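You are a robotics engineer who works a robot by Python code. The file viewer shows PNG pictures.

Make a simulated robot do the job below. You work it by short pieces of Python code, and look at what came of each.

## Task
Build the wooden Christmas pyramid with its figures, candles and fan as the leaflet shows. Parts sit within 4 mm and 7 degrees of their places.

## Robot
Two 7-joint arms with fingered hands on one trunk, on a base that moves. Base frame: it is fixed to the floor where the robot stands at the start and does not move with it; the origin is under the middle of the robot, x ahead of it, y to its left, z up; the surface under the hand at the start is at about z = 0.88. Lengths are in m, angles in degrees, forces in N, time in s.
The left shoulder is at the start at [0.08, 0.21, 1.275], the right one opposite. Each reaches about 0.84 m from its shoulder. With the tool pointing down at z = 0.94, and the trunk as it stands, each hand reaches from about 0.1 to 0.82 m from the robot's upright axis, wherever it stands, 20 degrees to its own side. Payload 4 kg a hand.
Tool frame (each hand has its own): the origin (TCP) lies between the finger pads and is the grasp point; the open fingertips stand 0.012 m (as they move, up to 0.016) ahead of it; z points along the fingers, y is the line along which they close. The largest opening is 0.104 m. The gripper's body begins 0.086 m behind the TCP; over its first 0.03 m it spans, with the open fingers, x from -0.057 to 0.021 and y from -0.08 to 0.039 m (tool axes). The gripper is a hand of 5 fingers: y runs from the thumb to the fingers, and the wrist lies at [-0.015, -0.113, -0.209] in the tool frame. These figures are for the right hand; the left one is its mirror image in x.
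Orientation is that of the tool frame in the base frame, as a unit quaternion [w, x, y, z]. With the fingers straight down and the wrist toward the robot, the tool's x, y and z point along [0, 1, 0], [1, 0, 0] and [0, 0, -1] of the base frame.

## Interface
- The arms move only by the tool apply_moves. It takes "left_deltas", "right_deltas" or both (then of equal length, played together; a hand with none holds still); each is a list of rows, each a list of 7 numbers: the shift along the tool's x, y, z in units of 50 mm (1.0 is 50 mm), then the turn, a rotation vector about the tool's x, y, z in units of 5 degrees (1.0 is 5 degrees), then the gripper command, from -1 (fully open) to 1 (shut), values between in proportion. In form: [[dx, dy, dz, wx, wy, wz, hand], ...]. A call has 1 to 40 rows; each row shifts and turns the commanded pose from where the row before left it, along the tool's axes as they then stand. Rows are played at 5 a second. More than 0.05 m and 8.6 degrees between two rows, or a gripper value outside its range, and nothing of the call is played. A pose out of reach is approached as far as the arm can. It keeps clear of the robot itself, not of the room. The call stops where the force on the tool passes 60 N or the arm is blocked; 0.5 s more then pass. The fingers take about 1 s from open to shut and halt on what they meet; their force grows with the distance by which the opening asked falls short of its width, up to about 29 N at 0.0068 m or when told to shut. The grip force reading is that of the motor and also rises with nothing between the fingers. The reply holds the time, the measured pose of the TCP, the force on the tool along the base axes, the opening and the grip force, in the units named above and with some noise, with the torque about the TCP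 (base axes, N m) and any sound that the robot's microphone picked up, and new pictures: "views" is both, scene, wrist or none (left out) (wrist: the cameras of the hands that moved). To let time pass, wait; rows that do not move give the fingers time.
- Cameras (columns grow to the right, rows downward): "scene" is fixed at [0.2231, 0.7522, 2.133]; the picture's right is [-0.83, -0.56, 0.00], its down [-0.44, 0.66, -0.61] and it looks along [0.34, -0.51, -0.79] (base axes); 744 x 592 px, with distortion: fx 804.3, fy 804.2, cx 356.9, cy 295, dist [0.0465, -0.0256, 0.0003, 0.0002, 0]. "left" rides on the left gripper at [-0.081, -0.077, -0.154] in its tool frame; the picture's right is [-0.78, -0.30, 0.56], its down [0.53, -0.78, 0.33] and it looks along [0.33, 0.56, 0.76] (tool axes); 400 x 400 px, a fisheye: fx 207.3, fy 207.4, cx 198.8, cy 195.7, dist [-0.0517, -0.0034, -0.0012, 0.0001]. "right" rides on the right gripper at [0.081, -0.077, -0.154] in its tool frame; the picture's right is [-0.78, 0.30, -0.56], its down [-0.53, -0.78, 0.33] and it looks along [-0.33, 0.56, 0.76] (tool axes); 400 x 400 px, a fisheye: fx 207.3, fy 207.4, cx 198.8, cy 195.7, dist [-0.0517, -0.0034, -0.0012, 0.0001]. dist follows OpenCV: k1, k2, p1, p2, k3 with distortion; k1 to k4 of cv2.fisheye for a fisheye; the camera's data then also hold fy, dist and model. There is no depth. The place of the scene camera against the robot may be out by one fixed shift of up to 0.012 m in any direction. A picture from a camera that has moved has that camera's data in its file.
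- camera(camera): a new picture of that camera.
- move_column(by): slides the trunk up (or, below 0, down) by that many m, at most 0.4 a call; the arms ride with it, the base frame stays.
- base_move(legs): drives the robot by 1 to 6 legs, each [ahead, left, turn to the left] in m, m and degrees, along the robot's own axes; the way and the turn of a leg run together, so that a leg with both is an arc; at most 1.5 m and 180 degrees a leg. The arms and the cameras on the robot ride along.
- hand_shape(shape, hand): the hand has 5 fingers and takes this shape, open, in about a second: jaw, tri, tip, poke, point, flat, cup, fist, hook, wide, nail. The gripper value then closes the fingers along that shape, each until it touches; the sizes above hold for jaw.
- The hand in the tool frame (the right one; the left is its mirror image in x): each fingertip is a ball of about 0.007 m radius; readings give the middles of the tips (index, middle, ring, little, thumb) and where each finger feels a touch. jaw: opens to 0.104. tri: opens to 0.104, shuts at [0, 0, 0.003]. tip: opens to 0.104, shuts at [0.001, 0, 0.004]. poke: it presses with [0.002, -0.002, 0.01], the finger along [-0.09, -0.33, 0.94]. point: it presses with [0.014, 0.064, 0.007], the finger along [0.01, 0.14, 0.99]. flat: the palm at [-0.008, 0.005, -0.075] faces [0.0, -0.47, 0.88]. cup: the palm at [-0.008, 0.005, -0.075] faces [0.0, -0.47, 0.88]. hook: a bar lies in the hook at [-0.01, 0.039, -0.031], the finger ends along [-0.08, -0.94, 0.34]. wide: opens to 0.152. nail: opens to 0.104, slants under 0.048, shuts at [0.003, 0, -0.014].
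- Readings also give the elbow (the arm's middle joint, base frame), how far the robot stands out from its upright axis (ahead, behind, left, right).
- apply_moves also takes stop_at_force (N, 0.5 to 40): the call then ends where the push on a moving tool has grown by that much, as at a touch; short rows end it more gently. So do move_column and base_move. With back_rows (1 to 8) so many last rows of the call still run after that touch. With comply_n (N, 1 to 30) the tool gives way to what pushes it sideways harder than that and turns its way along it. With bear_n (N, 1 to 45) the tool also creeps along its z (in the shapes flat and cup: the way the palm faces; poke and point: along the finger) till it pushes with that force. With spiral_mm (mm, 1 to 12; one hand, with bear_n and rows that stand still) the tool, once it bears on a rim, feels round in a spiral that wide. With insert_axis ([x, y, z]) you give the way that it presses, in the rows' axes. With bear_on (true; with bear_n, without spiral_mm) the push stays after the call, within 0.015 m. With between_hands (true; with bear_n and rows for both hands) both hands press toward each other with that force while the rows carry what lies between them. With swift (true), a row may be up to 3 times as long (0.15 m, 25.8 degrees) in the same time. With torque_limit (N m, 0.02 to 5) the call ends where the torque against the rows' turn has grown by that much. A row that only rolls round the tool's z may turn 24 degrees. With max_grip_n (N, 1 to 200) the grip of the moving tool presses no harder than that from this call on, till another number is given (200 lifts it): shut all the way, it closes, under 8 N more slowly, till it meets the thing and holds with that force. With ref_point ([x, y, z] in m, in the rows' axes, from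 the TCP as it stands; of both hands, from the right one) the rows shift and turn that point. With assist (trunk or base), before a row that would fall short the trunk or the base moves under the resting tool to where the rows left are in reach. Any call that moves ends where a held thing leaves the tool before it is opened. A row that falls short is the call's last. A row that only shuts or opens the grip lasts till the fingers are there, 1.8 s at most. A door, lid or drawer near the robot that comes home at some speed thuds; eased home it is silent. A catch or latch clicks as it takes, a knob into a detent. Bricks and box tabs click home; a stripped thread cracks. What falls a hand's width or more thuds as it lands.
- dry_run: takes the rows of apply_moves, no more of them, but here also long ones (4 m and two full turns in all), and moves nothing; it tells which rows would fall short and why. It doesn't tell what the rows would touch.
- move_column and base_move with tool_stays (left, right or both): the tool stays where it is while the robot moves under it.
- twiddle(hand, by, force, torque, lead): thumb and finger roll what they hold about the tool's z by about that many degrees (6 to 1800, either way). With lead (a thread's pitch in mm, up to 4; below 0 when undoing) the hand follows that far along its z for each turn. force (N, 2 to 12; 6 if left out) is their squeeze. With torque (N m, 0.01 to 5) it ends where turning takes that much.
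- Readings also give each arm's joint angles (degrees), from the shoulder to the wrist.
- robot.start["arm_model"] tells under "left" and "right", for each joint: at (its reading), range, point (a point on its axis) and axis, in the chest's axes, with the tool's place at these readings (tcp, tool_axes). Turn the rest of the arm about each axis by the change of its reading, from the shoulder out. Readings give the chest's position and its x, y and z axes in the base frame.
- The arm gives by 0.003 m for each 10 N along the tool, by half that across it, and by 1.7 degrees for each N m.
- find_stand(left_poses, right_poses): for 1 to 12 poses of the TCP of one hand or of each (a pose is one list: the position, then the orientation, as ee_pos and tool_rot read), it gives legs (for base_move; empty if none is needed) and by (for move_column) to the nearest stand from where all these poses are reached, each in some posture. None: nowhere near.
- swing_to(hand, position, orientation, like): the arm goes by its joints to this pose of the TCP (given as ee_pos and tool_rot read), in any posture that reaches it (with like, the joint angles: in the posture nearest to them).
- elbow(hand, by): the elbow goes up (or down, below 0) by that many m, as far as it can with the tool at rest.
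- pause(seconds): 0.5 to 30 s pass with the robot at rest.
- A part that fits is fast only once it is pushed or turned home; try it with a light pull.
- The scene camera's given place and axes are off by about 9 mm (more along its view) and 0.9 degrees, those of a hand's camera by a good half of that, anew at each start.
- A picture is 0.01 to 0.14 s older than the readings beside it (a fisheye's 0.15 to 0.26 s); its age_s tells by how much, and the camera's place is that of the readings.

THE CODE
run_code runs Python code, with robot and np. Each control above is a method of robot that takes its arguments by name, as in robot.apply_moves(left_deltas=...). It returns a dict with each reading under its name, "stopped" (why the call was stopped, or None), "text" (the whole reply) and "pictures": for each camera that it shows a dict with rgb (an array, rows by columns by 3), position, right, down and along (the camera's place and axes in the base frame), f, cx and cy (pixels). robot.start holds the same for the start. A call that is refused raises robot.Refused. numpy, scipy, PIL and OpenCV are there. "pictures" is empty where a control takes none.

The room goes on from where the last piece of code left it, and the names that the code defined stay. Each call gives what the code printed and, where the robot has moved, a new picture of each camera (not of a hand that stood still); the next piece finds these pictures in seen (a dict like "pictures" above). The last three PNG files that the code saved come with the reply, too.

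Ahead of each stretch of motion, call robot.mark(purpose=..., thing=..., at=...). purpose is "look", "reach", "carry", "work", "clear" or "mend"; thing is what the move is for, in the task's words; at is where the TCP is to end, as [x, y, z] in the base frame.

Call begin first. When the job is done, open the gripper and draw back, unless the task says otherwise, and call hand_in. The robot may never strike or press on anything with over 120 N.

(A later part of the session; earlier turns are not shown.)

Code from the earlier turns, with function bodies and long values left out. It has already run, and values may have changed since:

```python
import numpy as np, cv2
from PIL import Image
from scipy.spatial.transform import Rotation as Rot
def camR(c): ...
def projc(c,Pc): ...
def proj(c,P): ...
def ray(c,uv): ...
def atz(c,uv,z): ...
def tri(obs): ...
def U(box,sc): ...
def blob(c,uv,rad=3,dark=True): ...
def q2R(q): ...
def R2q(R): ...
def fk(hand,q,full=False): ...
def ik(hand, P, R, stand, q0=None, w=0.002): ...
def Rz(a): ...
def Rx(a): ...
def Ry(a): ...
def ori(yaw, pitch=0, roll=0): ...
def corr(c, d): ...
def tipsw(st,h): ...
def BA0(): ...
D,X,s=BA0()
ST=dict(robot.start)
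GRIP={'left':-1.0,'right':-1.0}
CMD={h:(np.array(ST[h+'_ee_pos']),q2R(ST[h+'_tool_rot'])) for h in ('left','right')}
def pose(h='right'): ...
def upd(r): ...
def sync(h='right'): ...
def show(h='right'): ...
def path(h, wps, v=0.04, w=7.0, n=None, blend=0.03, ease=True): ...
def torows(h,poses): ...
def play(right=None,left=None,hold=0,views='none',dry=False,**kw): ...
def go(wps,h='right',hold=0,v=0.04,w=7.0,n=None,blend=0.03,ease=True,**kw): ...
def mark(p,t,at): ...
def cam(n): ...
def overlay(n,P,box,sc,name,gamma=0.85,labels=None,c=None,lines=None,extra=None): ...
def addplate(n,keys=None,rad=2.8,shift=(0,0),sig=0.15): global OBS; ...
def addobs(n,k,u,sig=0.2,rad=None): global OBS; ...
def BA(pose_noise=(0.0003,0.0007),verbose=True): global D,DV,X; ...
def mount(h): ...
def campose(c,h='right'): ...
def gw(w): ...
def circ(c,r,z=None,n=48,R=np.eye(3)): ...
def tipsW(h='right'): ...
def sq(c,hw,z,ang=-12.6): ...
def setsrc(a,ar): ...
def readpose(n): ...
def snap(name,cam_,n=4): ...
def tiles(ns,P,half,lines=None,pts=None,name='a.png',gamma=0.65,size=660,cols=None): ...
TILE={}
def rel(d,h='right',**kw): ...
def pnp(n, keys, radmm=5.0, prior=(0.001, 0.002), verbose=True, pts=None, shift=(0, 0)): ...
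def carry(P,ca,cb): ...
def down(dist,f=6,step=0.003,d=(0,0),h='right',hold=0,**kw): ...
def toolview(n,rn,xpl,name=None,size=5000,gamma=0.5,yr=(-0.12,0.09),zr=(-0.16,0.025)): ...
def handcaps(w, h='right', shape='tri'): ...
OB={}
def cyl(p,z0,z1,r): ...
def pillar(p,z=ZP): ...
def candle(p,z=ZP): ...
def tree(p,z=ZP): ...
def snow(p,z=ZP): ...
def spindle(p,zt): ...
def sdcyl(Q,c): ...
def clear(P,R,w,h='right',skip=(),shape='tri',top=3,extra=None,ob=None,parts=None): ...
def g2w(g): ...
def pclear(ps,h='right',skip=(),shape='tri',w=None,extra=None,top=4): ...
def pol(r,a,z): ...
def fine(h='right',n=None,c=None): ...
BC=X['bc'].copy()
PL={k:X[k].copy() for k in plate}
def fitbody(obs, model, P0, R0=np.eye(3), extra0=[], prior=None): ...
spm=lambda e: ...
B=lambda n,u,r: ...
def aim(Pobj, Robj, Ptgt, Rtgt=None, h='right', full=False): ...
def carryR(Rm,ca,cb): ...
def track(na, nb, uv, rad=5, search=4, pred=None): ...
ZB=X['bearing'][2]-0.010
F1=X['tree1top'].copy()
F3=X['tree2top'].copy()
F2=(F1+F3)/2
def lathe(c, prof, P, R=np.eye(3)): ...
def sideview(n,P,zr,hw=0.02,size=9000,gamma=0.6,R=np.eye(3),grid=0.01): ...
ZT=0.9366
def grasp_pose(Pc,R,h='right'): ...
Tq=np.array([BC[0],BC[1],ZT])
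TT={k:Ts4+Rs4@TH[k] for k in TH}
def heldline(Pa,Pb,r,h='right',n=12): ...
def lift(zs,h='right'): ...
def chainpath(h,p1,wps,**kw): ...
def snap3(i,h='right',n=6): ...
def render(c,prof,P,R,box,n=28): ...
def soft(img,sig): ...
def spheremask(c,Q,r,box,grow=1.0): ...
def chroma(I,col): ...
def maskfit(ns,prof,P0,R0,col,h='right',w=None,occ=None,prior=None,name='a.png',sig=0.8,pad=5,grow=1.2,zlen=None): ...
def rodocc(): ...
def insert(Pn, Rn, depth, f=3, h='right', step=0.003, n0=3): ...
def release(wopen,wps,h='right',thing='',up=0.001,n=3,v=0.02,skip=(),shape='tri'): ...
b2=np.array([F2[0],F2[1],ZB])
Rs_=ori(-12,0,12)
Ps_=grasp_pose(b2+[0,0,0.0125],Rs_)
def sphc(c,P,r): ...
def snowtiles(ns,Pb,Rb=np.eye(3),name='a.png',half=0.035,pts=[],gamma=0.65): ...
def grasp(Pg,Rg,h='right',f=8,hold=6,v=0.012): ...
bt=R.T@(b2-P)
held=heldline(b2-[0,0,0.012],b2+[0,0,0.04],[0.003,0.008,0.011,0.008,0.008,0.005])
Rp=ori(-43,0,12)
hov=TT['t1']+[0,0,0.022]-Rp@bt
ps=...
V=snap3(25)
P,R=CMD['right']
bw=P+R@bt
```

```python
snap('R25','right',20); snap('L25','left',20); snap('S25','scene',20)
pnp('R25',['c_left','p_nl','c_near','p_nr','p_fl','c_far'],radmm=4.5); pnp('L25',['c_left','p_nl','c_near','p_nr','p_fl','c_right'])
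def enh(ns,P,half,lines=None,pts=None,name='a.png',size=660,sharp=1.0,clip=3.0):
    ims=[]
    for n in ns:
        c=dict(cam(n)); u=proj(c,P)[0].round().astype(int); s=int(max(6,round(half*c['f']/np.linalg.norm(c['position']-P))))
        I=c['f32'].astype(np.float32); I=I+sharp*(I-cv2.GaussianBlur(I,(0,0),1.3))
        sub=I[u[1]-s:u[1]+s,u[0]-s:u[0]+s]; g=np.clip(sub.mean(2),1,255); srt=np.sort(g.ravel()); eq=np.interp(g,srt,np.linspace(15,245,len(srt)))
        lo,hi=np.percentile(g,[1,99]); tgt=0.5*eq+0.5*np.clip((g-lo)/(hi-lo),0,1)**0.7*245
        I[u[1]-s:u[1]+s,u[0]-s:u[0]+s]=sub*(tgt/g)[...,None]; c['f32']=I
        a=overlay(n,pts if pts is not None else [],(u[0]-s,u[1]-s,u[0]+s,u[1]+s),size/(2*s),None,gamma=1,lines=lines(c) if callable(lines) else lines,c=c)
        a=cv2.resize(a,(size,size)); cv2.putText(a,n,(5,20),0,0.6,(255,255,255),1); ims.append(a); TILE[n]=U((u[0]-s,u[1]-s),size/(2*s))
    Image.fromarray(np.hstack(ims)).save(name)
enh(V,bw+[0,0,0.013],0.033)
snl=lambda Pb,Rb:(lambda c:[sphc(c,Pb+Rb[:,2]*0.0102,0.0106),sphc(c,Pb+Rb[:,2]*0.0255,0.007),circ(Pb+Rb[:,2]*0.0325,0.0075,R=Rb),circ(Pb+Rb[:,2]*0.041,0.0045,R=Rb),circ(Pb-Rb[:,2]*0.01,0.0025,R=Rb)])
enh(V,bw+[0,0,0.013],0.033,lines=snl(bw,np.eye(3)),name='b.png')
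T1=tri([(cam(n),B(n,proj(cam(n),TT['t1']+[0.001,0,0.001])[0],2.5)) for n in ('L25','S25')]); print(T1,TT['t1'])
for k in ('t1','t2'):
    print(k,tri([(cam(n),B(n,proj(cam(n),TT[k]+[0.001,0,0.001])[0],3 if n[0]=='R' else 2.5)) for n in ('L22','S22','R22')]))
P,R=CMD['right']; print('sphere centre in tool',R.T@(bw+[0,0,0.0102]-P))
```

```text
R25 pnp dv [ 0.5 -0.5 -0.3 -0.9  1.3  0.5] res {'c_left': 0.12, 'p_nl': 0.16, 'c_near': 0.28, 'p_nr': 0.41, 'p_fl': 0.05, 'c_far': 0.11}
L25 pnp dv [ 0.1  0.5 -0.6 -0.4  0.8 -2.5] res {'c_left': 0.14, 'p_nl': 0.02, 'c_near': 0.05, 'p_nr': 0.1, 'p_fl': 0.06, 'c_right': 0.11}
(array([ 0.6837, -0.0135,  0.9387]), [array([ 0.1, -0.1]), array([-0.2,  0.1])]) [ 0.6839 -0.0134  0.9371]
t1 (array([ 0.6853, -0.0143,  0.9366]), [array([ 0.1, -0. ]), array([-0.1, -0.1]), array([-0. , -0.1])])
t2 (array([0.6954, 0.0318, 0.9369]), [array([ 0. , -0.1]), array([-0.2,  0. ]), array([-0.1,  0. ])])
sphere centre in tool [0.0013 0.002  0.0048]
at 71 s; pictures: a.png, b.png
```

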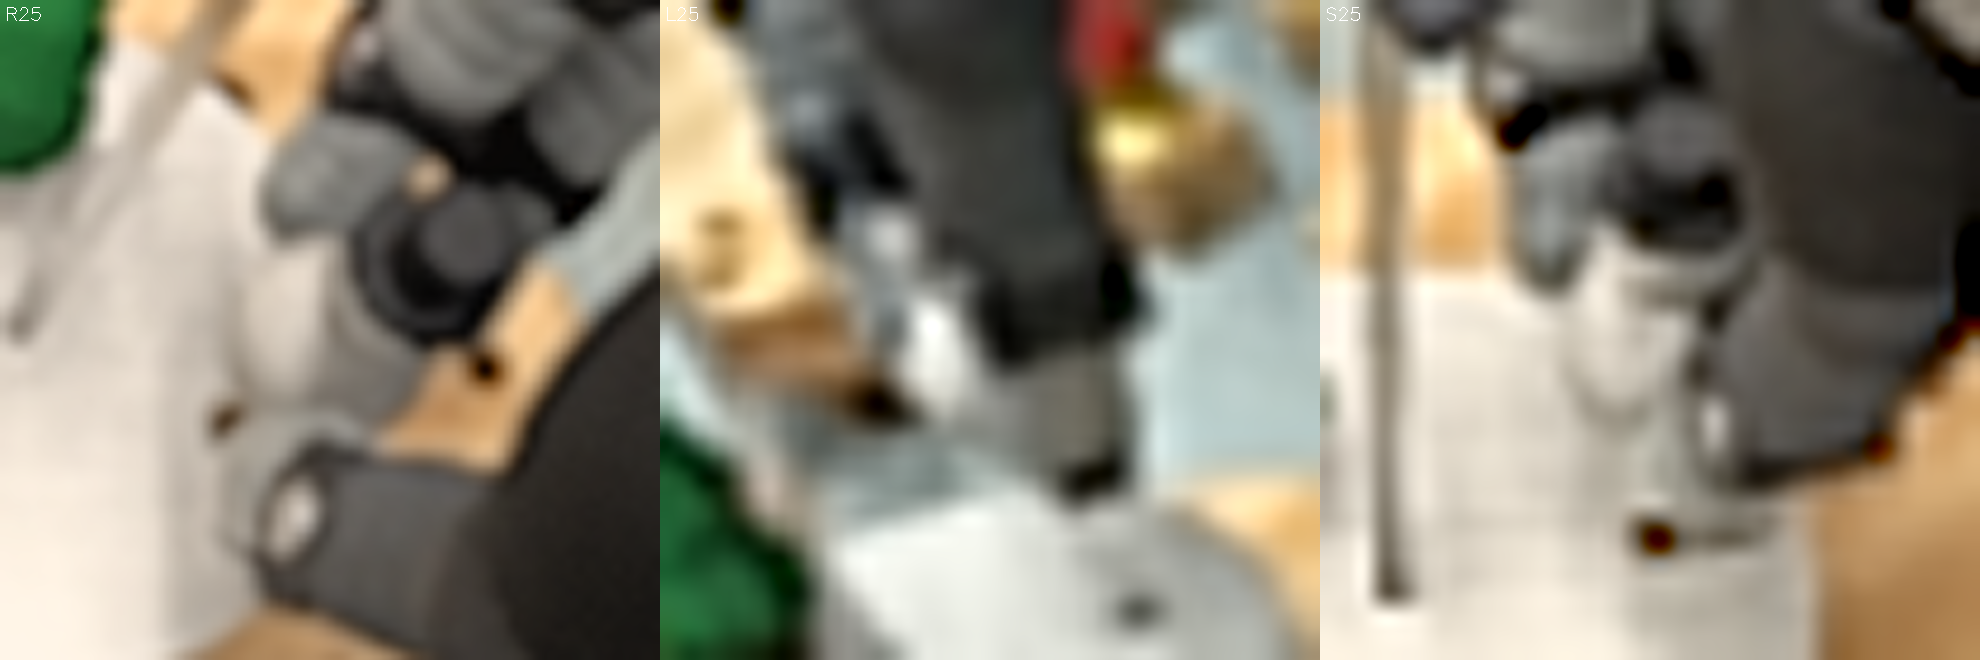

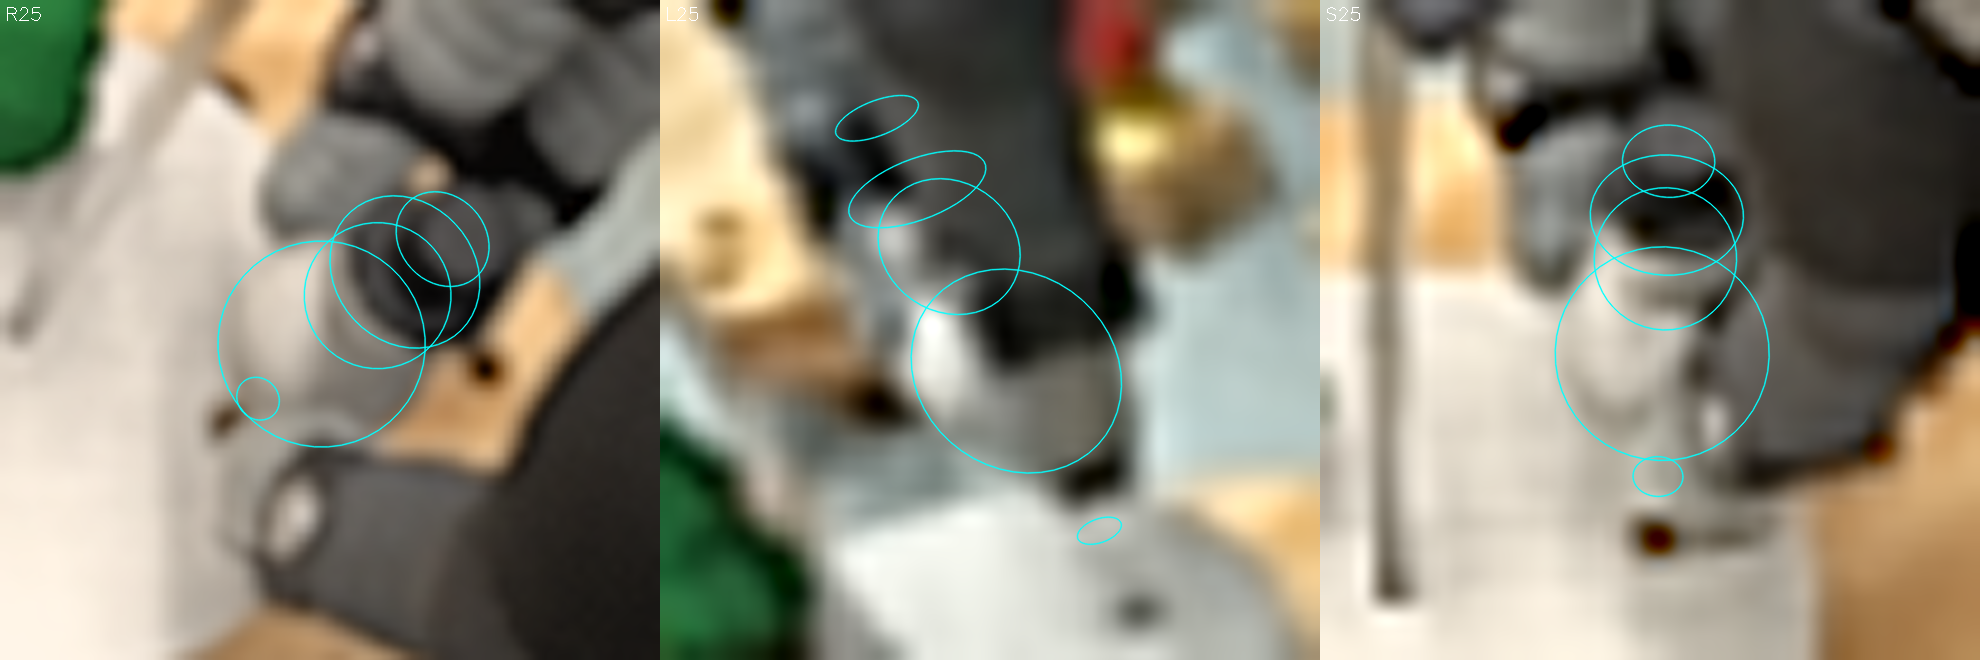

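```python
snm=lambda x:dict(top=np.array([0,0,0.041]),brim=np.array([0,0,0.033]),ball=np.array([0,0,0.0102]))
o=[('R25','top',TILE['R25'](462,233),0.3),('R25','brim',TILE['R25'](427,264),0.3),('R25','ball',TILE['R25'](331,331),0.4),
('S25','top',TILE['S25'](360,140),0.3),('S25','brim',TILE['S25'](358,192),0.3),('S25','ball',TILE['S25'](345,333),0.4),('L25','ball',TILE['L25'](345,365),0.5)]
P,R=CMD['right']
def pr_(x):
    Rb=Rot.from_rotvec(x[3:6]).as_matrix(); return np.r_[(R.T@(x[:3]+Rb[:,2]*0.0102-P)-[0.0008,0.0028,0.0045])/0.0012,x[5]/0.001]
Pf,Rf,_=fitbody(o,snm,bw,prior=pr_); T1=np.array([0.6851,-0.0142,0.9368])
print(np.degrees(np.arcsin(Rf[:2,2])),(Pf-T1)*1000,(Pf-Rf[:,2]*0.01-T1)*1000,R.T@(Pf+Rf[:,2]*0.0102-P))
enh(V,bw+[0,0,0.013],0.033,lines=snl(Pf,Rf),name='b.png',pts=[T1])
```

```text
res [('R25', 'top', [0.2, 0.0]), ('R25', 'brim', [-0.1, -0.2]), ('R25', 'ball', [0.1, 0.1]), ('S25', 'top', [0.0, 0.3]), ('S25', 'brim', [-0.1, 0.2]), ('S25', 'ball', [-0.1, 0.2]), ('L25', 'ball', [0.4, -0.4])]
sd [ 0.49  0.61  0.82 15.38 13.16  1.  ]
[-1.8897 -0.9541] [ 0.213   0.1679 22.7017] [ 0.5427  0.3345 12.7086] [0.0011 0.0033 0.0038]
at 71 s; pictures: b.png
```

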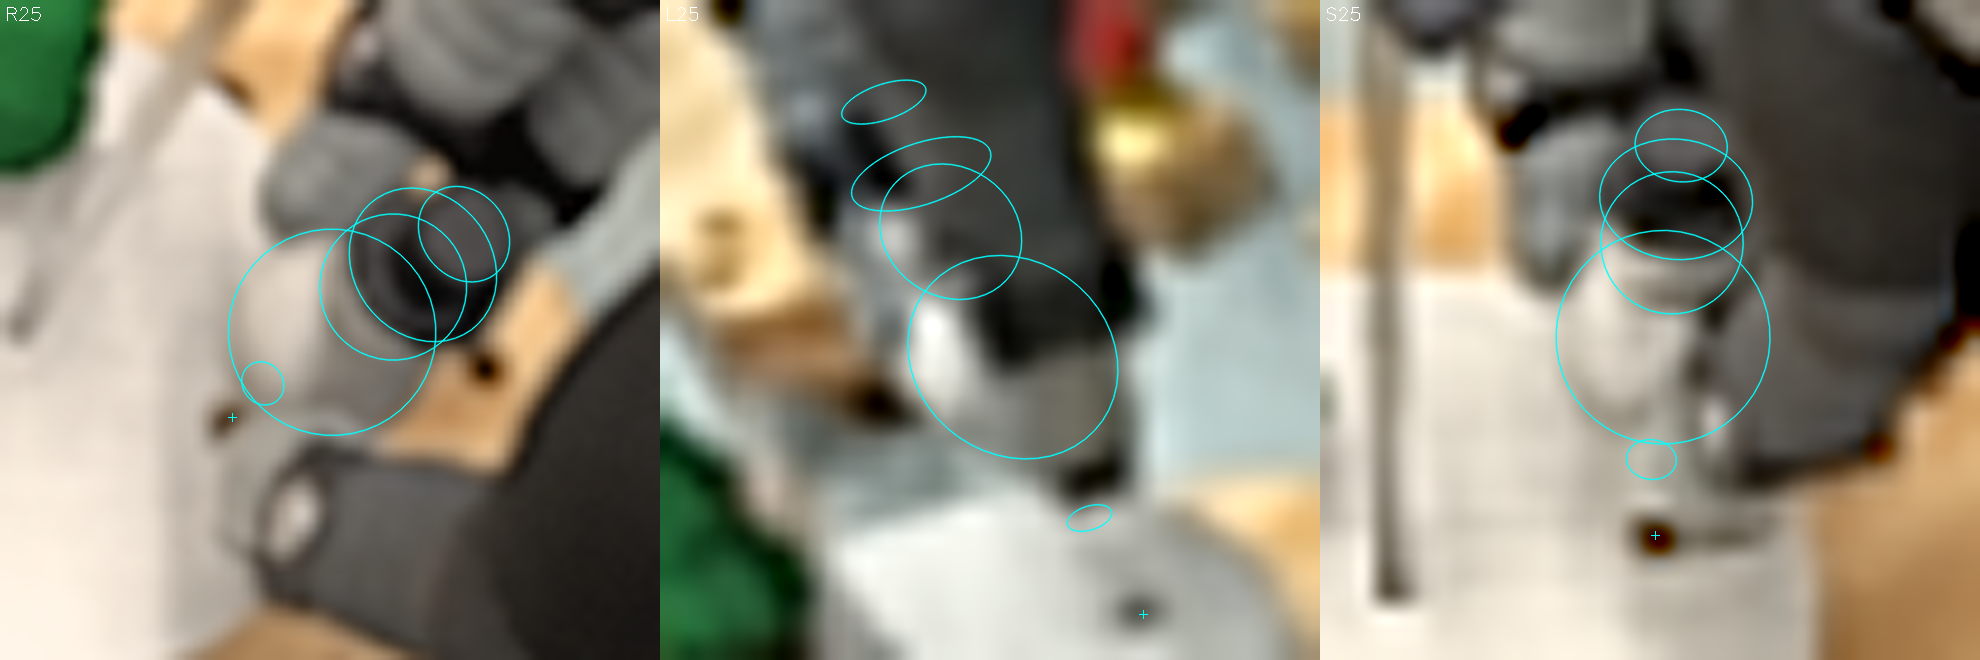

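```python
Pn,Rn=aim(Pf,Rf,T1+[0,0,0.014])
insert(Pn,Rn,0.016,2.5)
V=snap3(26,n=8)
pnp('R26',['c_left','p_nl','c_near','p_nr','p_fl','c_far'],radmm=4.5); pnp('L26',['c_left','p_nl','c_near','p_nr','p_fl','c_right'])
Pf2,Rf2=carry(Pf,cam('R25'),cam('R26')),carryR(Rf,cam('R25'),cam('R26')); print((Pf2-T1)*1000)
enh(V,Pf2+[0,0,0.013],0.04,lines=snl(Pf2,Rf2),name='b.png',pts=[T1])
```

```text
t 74.4 right P [ 0.6803 -0.013   0.9506] err mm [0. 0. 0.] rot err [0. 0. 0.] F [0.0, -0.1, 0.5] T [0.0, 0.01, 0.04] w 0.0158 gf 8.4 stopped stopped in row 10 (right hand): the force on the tool changed by as much as was asked; the commanded pose now lies on the row's line, as far along as the tool got
below aim mm 14.0 [[0.0082, 0.017, 0.0041], [-0.0093, 0.015, 0.0047], [-0.025, -0.0032, -0.0664], [-0.0374, -0.0045, -0.0705], [0.0, -0.0129, 0.003]] [[0.0073, 0.0126, 0.0043], [-0.0059, 0.012, 0.0046], None, None, [-0.0004, -0.0068, 0.0027]]
fine right [ 0.6803 -0.0137  0.9501] vs cmd mm [ 0.  -0.7 -0.5] deg [-0.05 -0.01  0.01]
R26 pnp dv [-0.4 -0.2  0.2  0.6 -0.2  3.4] res {'c_left': 0.03, 'p_nl': 0.06, 'c_near': 0.42, 'p_nr': 5.33, 'p_fl': 0.08, 'c_far': 0.2}
L26 pnp dv [-0.1  0.7 -0.1 -0.4  0.9 -2.5] res {'c_left': 0.09, 'p_nl': 0.05, 'c_near': 0.05, 'p_nr': 0.06, 'p_fl': 0.04, 'c_right': 0.45}
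[-0.6333  0.3392 -1.4047]
at 74 s; pictures: scene, right, b.png
```

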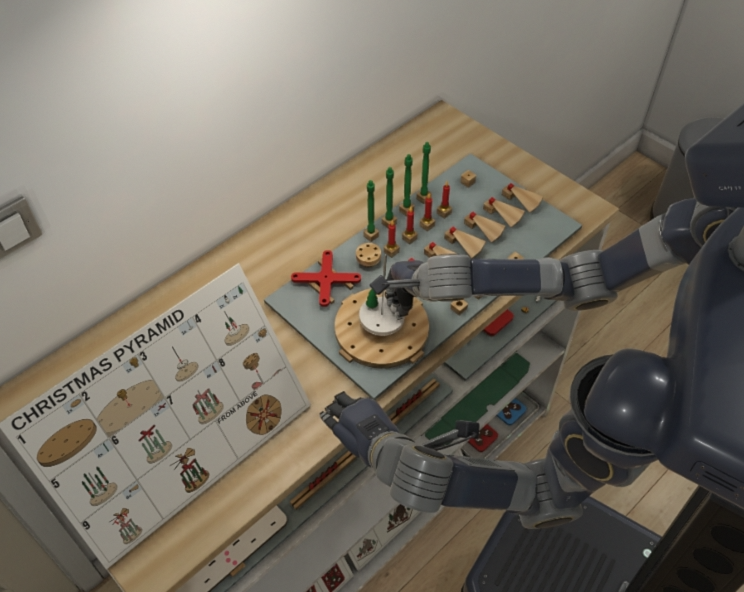

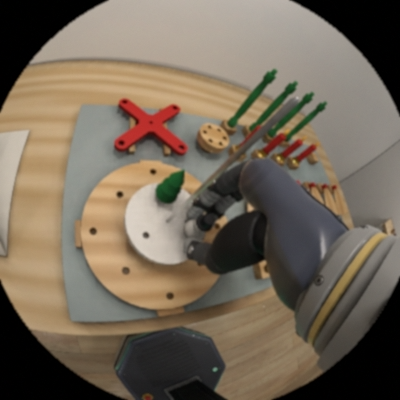

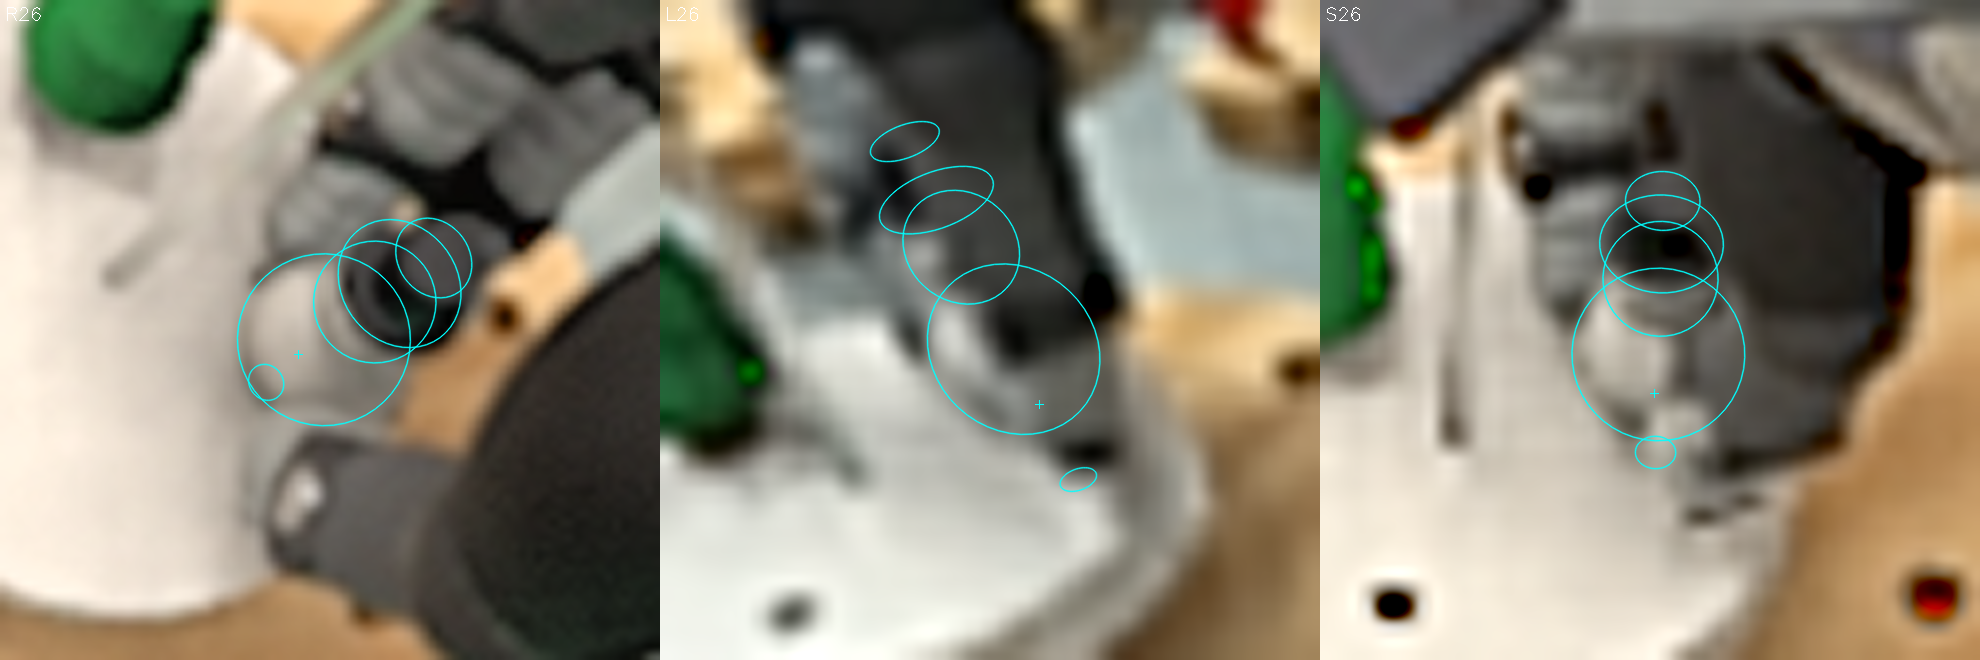

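```python
del OB['snow']; OB['snowA']=snow(T1,ZT); OB['spindle']=spindle(BC,ZT)+[cyl(BC,1.02,1.1,0.008)]
P,R=CMD['right']
release(0.036,[(P+[-0.001,-0.002,0.02],R),(P+[-0.01,-0.012,0.055],R)],thing='snowman')
b1=np.array([F1[0],F1[1],ZB]); Rl=ori(-22,0,-12); Pl=grasp_pose(b1+[0,0,0.015],Rl,'left')
mark('reach','tree',Pl)
r=upd(robot.hand_shape(shape='tri',hand='left')); print(ST['left_fingertips'])
V=snap3(27,n=6); fine('left','L27')
pnp('R27',['c_left','p_nl','c_near','p_fl','c_far'],radmm=4.5); pnp('L27',['c_left','p_nl','c_near','p_nr','p_fl'])
tiles(V,Tq+[0,0,0.03],0.075,lines=[circ(Tq,0.042),np.linspace(Tq,Tq+[0,0,0.161],9)],pts=list(TT.values()),name='b.png')
Rw=ori(5); Pw=np.array([X['pil4'][0]-0.01,X['pil4'][1],1.085])
pr=path('right',[((0.665,-0.09,1.05),ori(-35,0,10)),((0.74,-0.28,1.10),ori(0,0,0)),(Pw,Rw,gw(0.036))],v=0.04,blend=0.04)
pl=path('left',[((0.55,0.0,1.04),ori(-25,5,-8),gw(0.06)),(Pl+[-0.008,0.02,0.085],Rl,gw(0.042)),(Pl+[0,0,0.06],Rl,gw(0.042)),(Pl+[0,0,0.02],Rl,gw(0.042))],v=0.036,blend=0.03)
pl=[(CMD['left'][0],CMD['left'][1],GRIP['left'])]*1+pl
print(len(pr),len(pl),pclear(pr),pclear(pl,'left'),clear(Pl,Rl,0.042,'left'),play(pr,pl,dry=True))
def handdist(pr,pl):
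    n=max(len(pr),len(pl)); out=[]
    for i in range(n):
        a=pr[min(i,len(pr)-1)]; b=pl[min(i,len(pl)-1)]; Sa,ra,_=handcaps(0.05); Sb,rb,_=handcaps(0.05,'left')
        A=Sa@a[1].T+a[0]; Bq=Sb@b[1].T+b[0]; out.append(int((np.linalg.norm(A[:,None]-Bq[None],axis=2)-ra[:,None]-rb[None]).min()*1000))
    return out
print(handdist(pr,pl))
```

```text
clear [(1.2, 'spindle', 'middle', 0), (3.3, 'snowA', 'index', 3), (17.6, 'treeA', 'index', 0), (31.1, 'plate', 'middle', 0)]
t 76.0 right P [ 0.6708 -0.0233  1.0059] err mm [0.5 2.4 0.8] rot err [ 0.05  0.01 -0.01] F [-0.2, 0.4, -0.2] T [0.03, -0.01, -0.01] w 0.0365 gf 0.1 stopped None
[[-0.0085, 0.0579, 0.0027], [0.0088, 0.0582, 0.0034], [0.0246, -0.0061, -0.0511], [0.0358, -0.0087, -0.0553], [0.0, -0.0592, 0.0014]]
fine right [ 0.6707 -0.0234  1.005 ] vs cmd mm [ 0.4  2.3 -0. ] deg [ 0.08 -0.01 -0.  ]
fine left [0.5591 0.2711 1.0208] vs cmd mm [0.4 1.8 0. ] deg [ 0.01 -0.07 -0.06]
R27 pnp dv [ 0.  -1.   0.5  0.4  0.2  0.3] res {'c_left': 0.12, 'p_nl': 0.03, 'c_near': 0.11, 'p_fl': 0.04, 'c_far': 0.15}
L27 pnp dv [ 0.1  0.2 -0.5 -0.4  0.2 -1. ] res {'c_left': 0.05, 'p_nl': 0.03, 'c_near': 0.04, 'p_nr': 0.04, 'p_fl': 0.11}
12 17 [(20.6, 'snowA', 'index', 0), (28.9, 'pil4', 'middle', 11), (31.1, 'spindle', 'palm', 0), (39.5, 'pil3', 'index', 10)] [(11.7, 'tree1', 'index', 16), (20.0, 'blade2', 'middle', 16), (34.1, 'blade1', 'middle', 16), (43.3, 'table', 'middle', 16)] [(8.6, 'tree1', 'index'), (9.9, 'blade2', 'middle'), (23.3, 'table', 'middle')] every row is in reach
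left fingertips at the last pose, as now bent (base frame): [[0.642, -0.198, 0.943], [0.649, -0.183, 0.938], [0.598, -0.133, 0.989], [0.6, -0.122, 0.991], [0.537, -0.147, 0.942]]
right fingertips at the last pose, as now bent (base frame): [[0.828, -0.324, 1.081], [0.829, -0.341, 1.081], [0.799, -0.36, 1.141], [0.799, -0.371, 1.147], [0.778, -0.337, 1.082]]
[194, 208, 219, 220, 222, 225, 229, 234, 237, 238, 233, 219, 198, 181, 186, 205, 213]
at 77 s; pictures: scene, right, b.png
```

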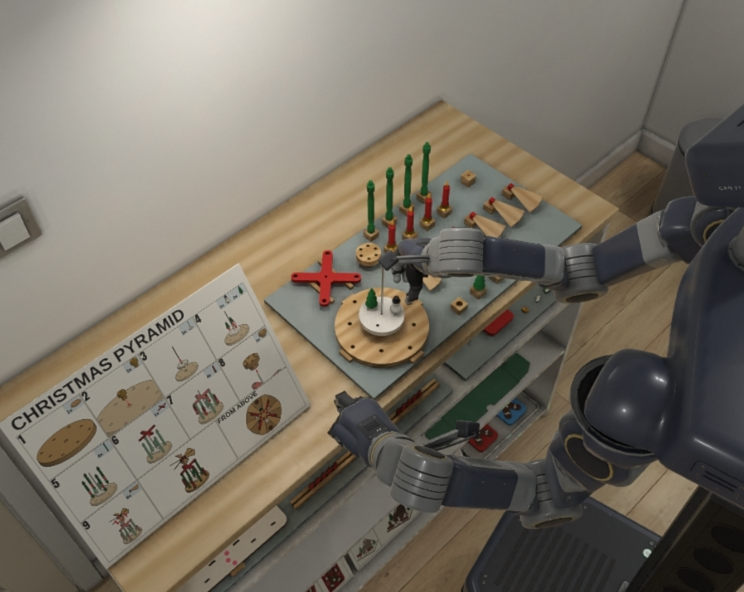

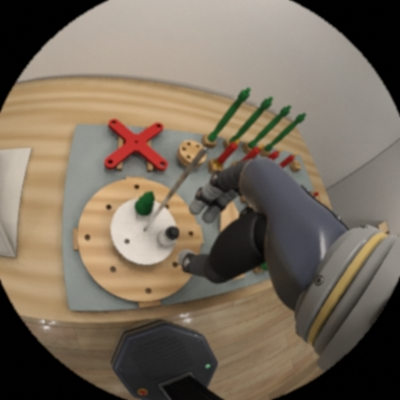

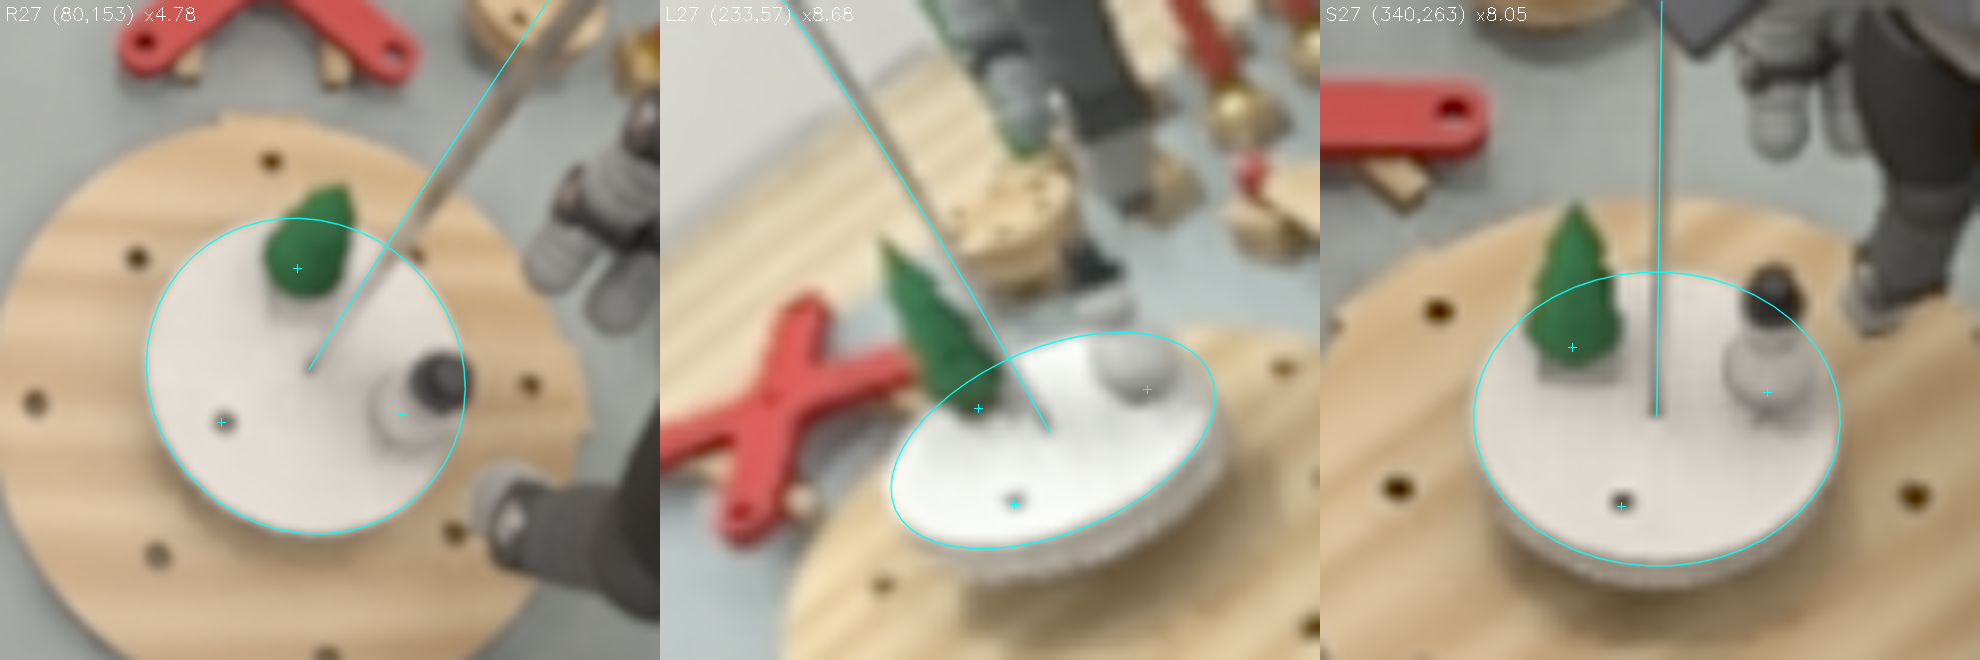

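```python
T2,res=tri([(cam(n),B(n,proj(cam(n),TT['t2'])[0],3 if n[0]=='R' else 2.5)) for n in V]); print(T2,res)
play(pr,pl,hold=3); show('right'); show('left'); print(ST['left_elbow'],ST['right_elbow'],ST['left_fingertips'])
V=snap3(28,'left'); fine('right','R28')
tiles(['L28','S28'],b1+[0,0,0.025],0.05,lines=[circ(b1+[0,0,0.008],0.011)],pts=[b1+[0,0,0.052]]+list(tipsW('left')[[0,1,4]]),size=800)
```

```text
[0.6943 0.0314 0.9375] [array([-0.1, -0.2]), array([ 0. , -0.1]), array([0.1, 0.1])]
t 81.7 right P [ 0.8042 -0.3331  1.0845] err mm [-0.5  0.7 -0.5] rot err [ 0.09 -0.24  0.03] F [0.0, 0.0, 0.3] T [-0.03, 0.01, -0.01] w 0.0365 gf 0.1 stopped None
t 81.7 left P [ 0.5915 -0.1666  0.9452] err mm [1.4 0.8 0.4] rot err [-0.02 -0.11 -0.13] F [0.6, -1.2, 0.4] T [0.0, -0.03, 0.02] w 0.0405 gf 0.0 stopped None
[0.2964, 0.0925, 1.0027] [0.4529, -0.3472, 1.1084] [[-0.0071, 0.0282, 0.0041], [0.0095, 0.0278, 0.0042], [0.0249, -0.0061, -0.0553], [0.0374, -0.0083, -0.0621], [0.0, -0.0287, 0.003]]
fine left [ 0.5912 -0.1675  0.9446] vs cmd mm [ 1.1 -0.1 -0.3] deg [-0.04 -0.05 -0.13]
fine right [ 0.8039 -0.3337  1.0845] vs cmd mm [-0.8  0.1 -0.5] deg [ 0.03 -0.16  0.02]
at 82 s; pictures: scene, right, left, a.png
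```

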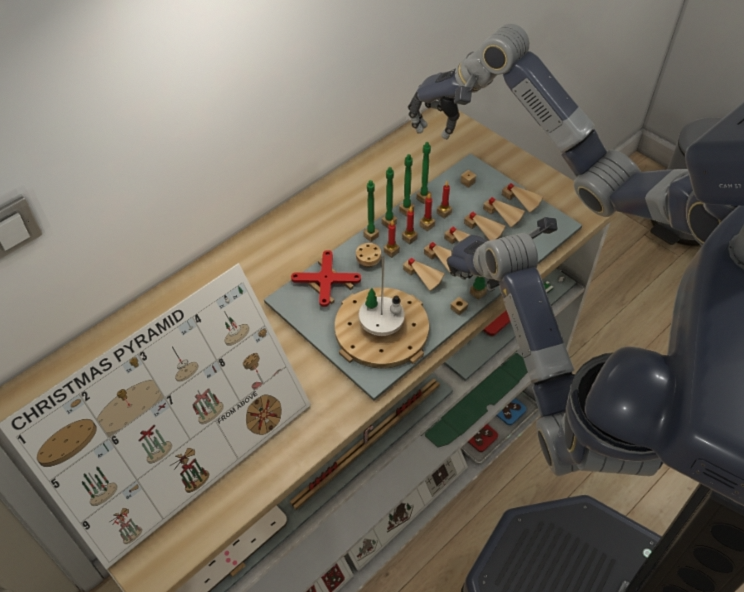

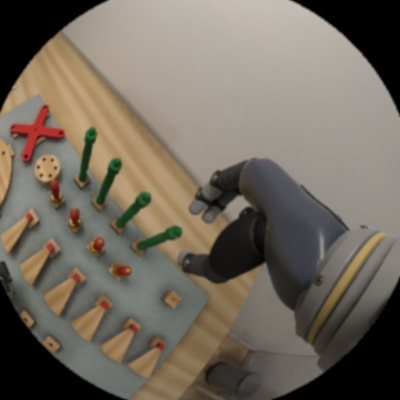

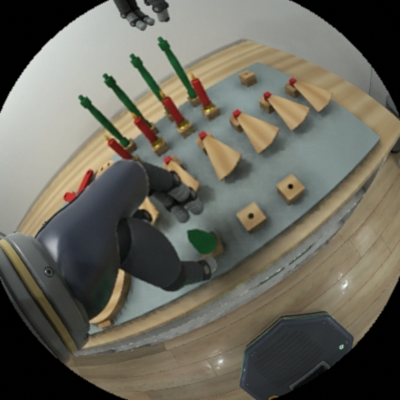

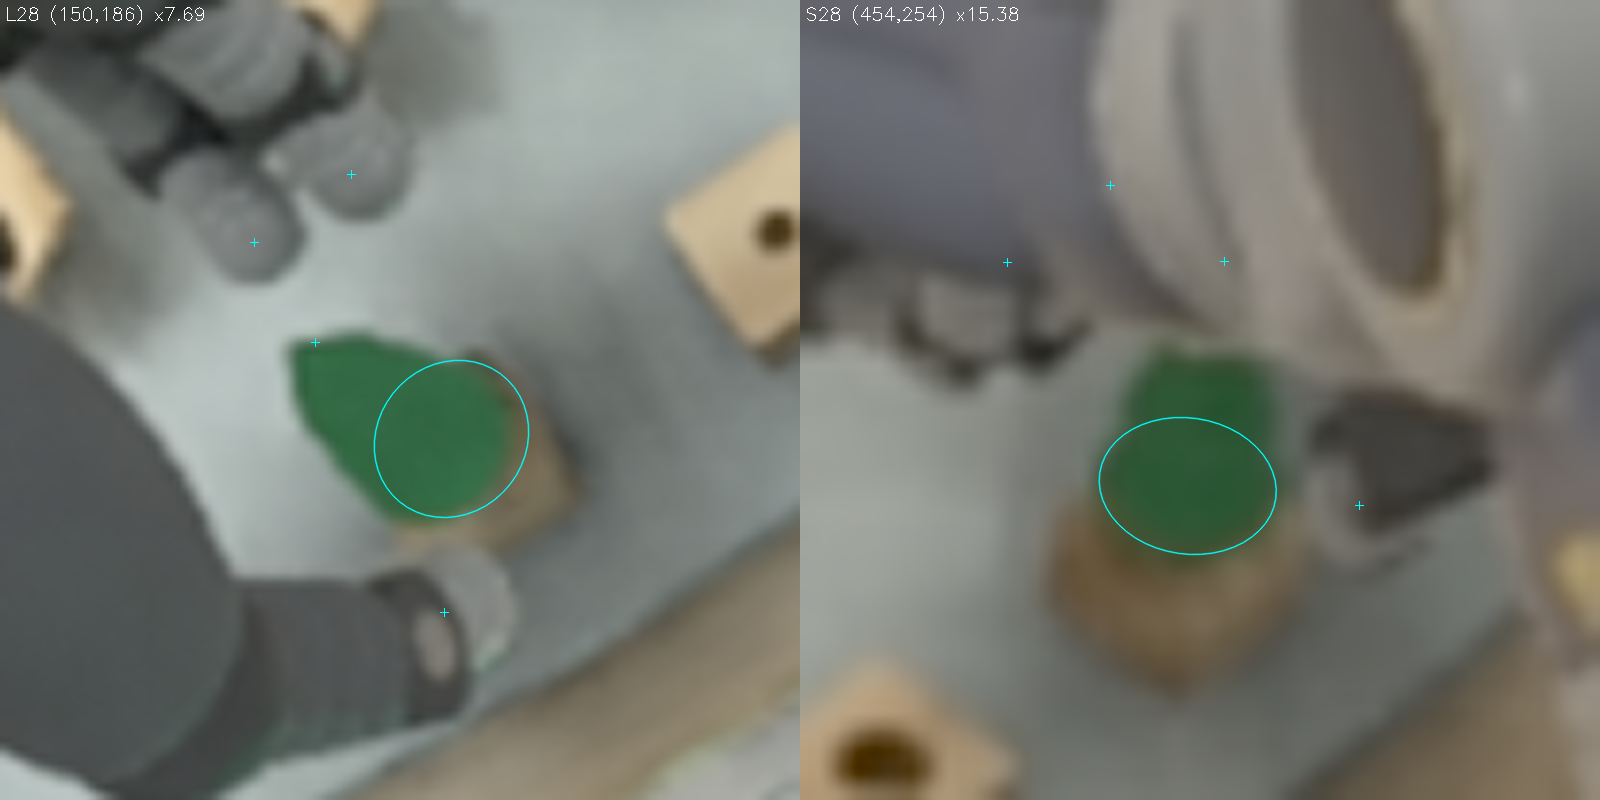

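```python
ks=['pil1','pil2','pil3','pil4','bl3','bl4','bl5','can4','matNR']
X['st2']=np.array([F2[0],F2[1],ZB]); X['st3']=np.array([F3[0],F3[1],ZB])
overlay('L28',[X[k] for k in ks]+[X['st2'],X['st3']],(70,20,390,240),5,'a.png')
overlay('R28',[X[k] for k in ks]+[X['st2'],X['st3'],X['bl1'],X['bl2'],X['can1']]+[X['h%d'%i] for i in range(6)],(0,90,220,380),5,'b.png')
```

```text
at 82 s; pictures: a.png, b.png
```

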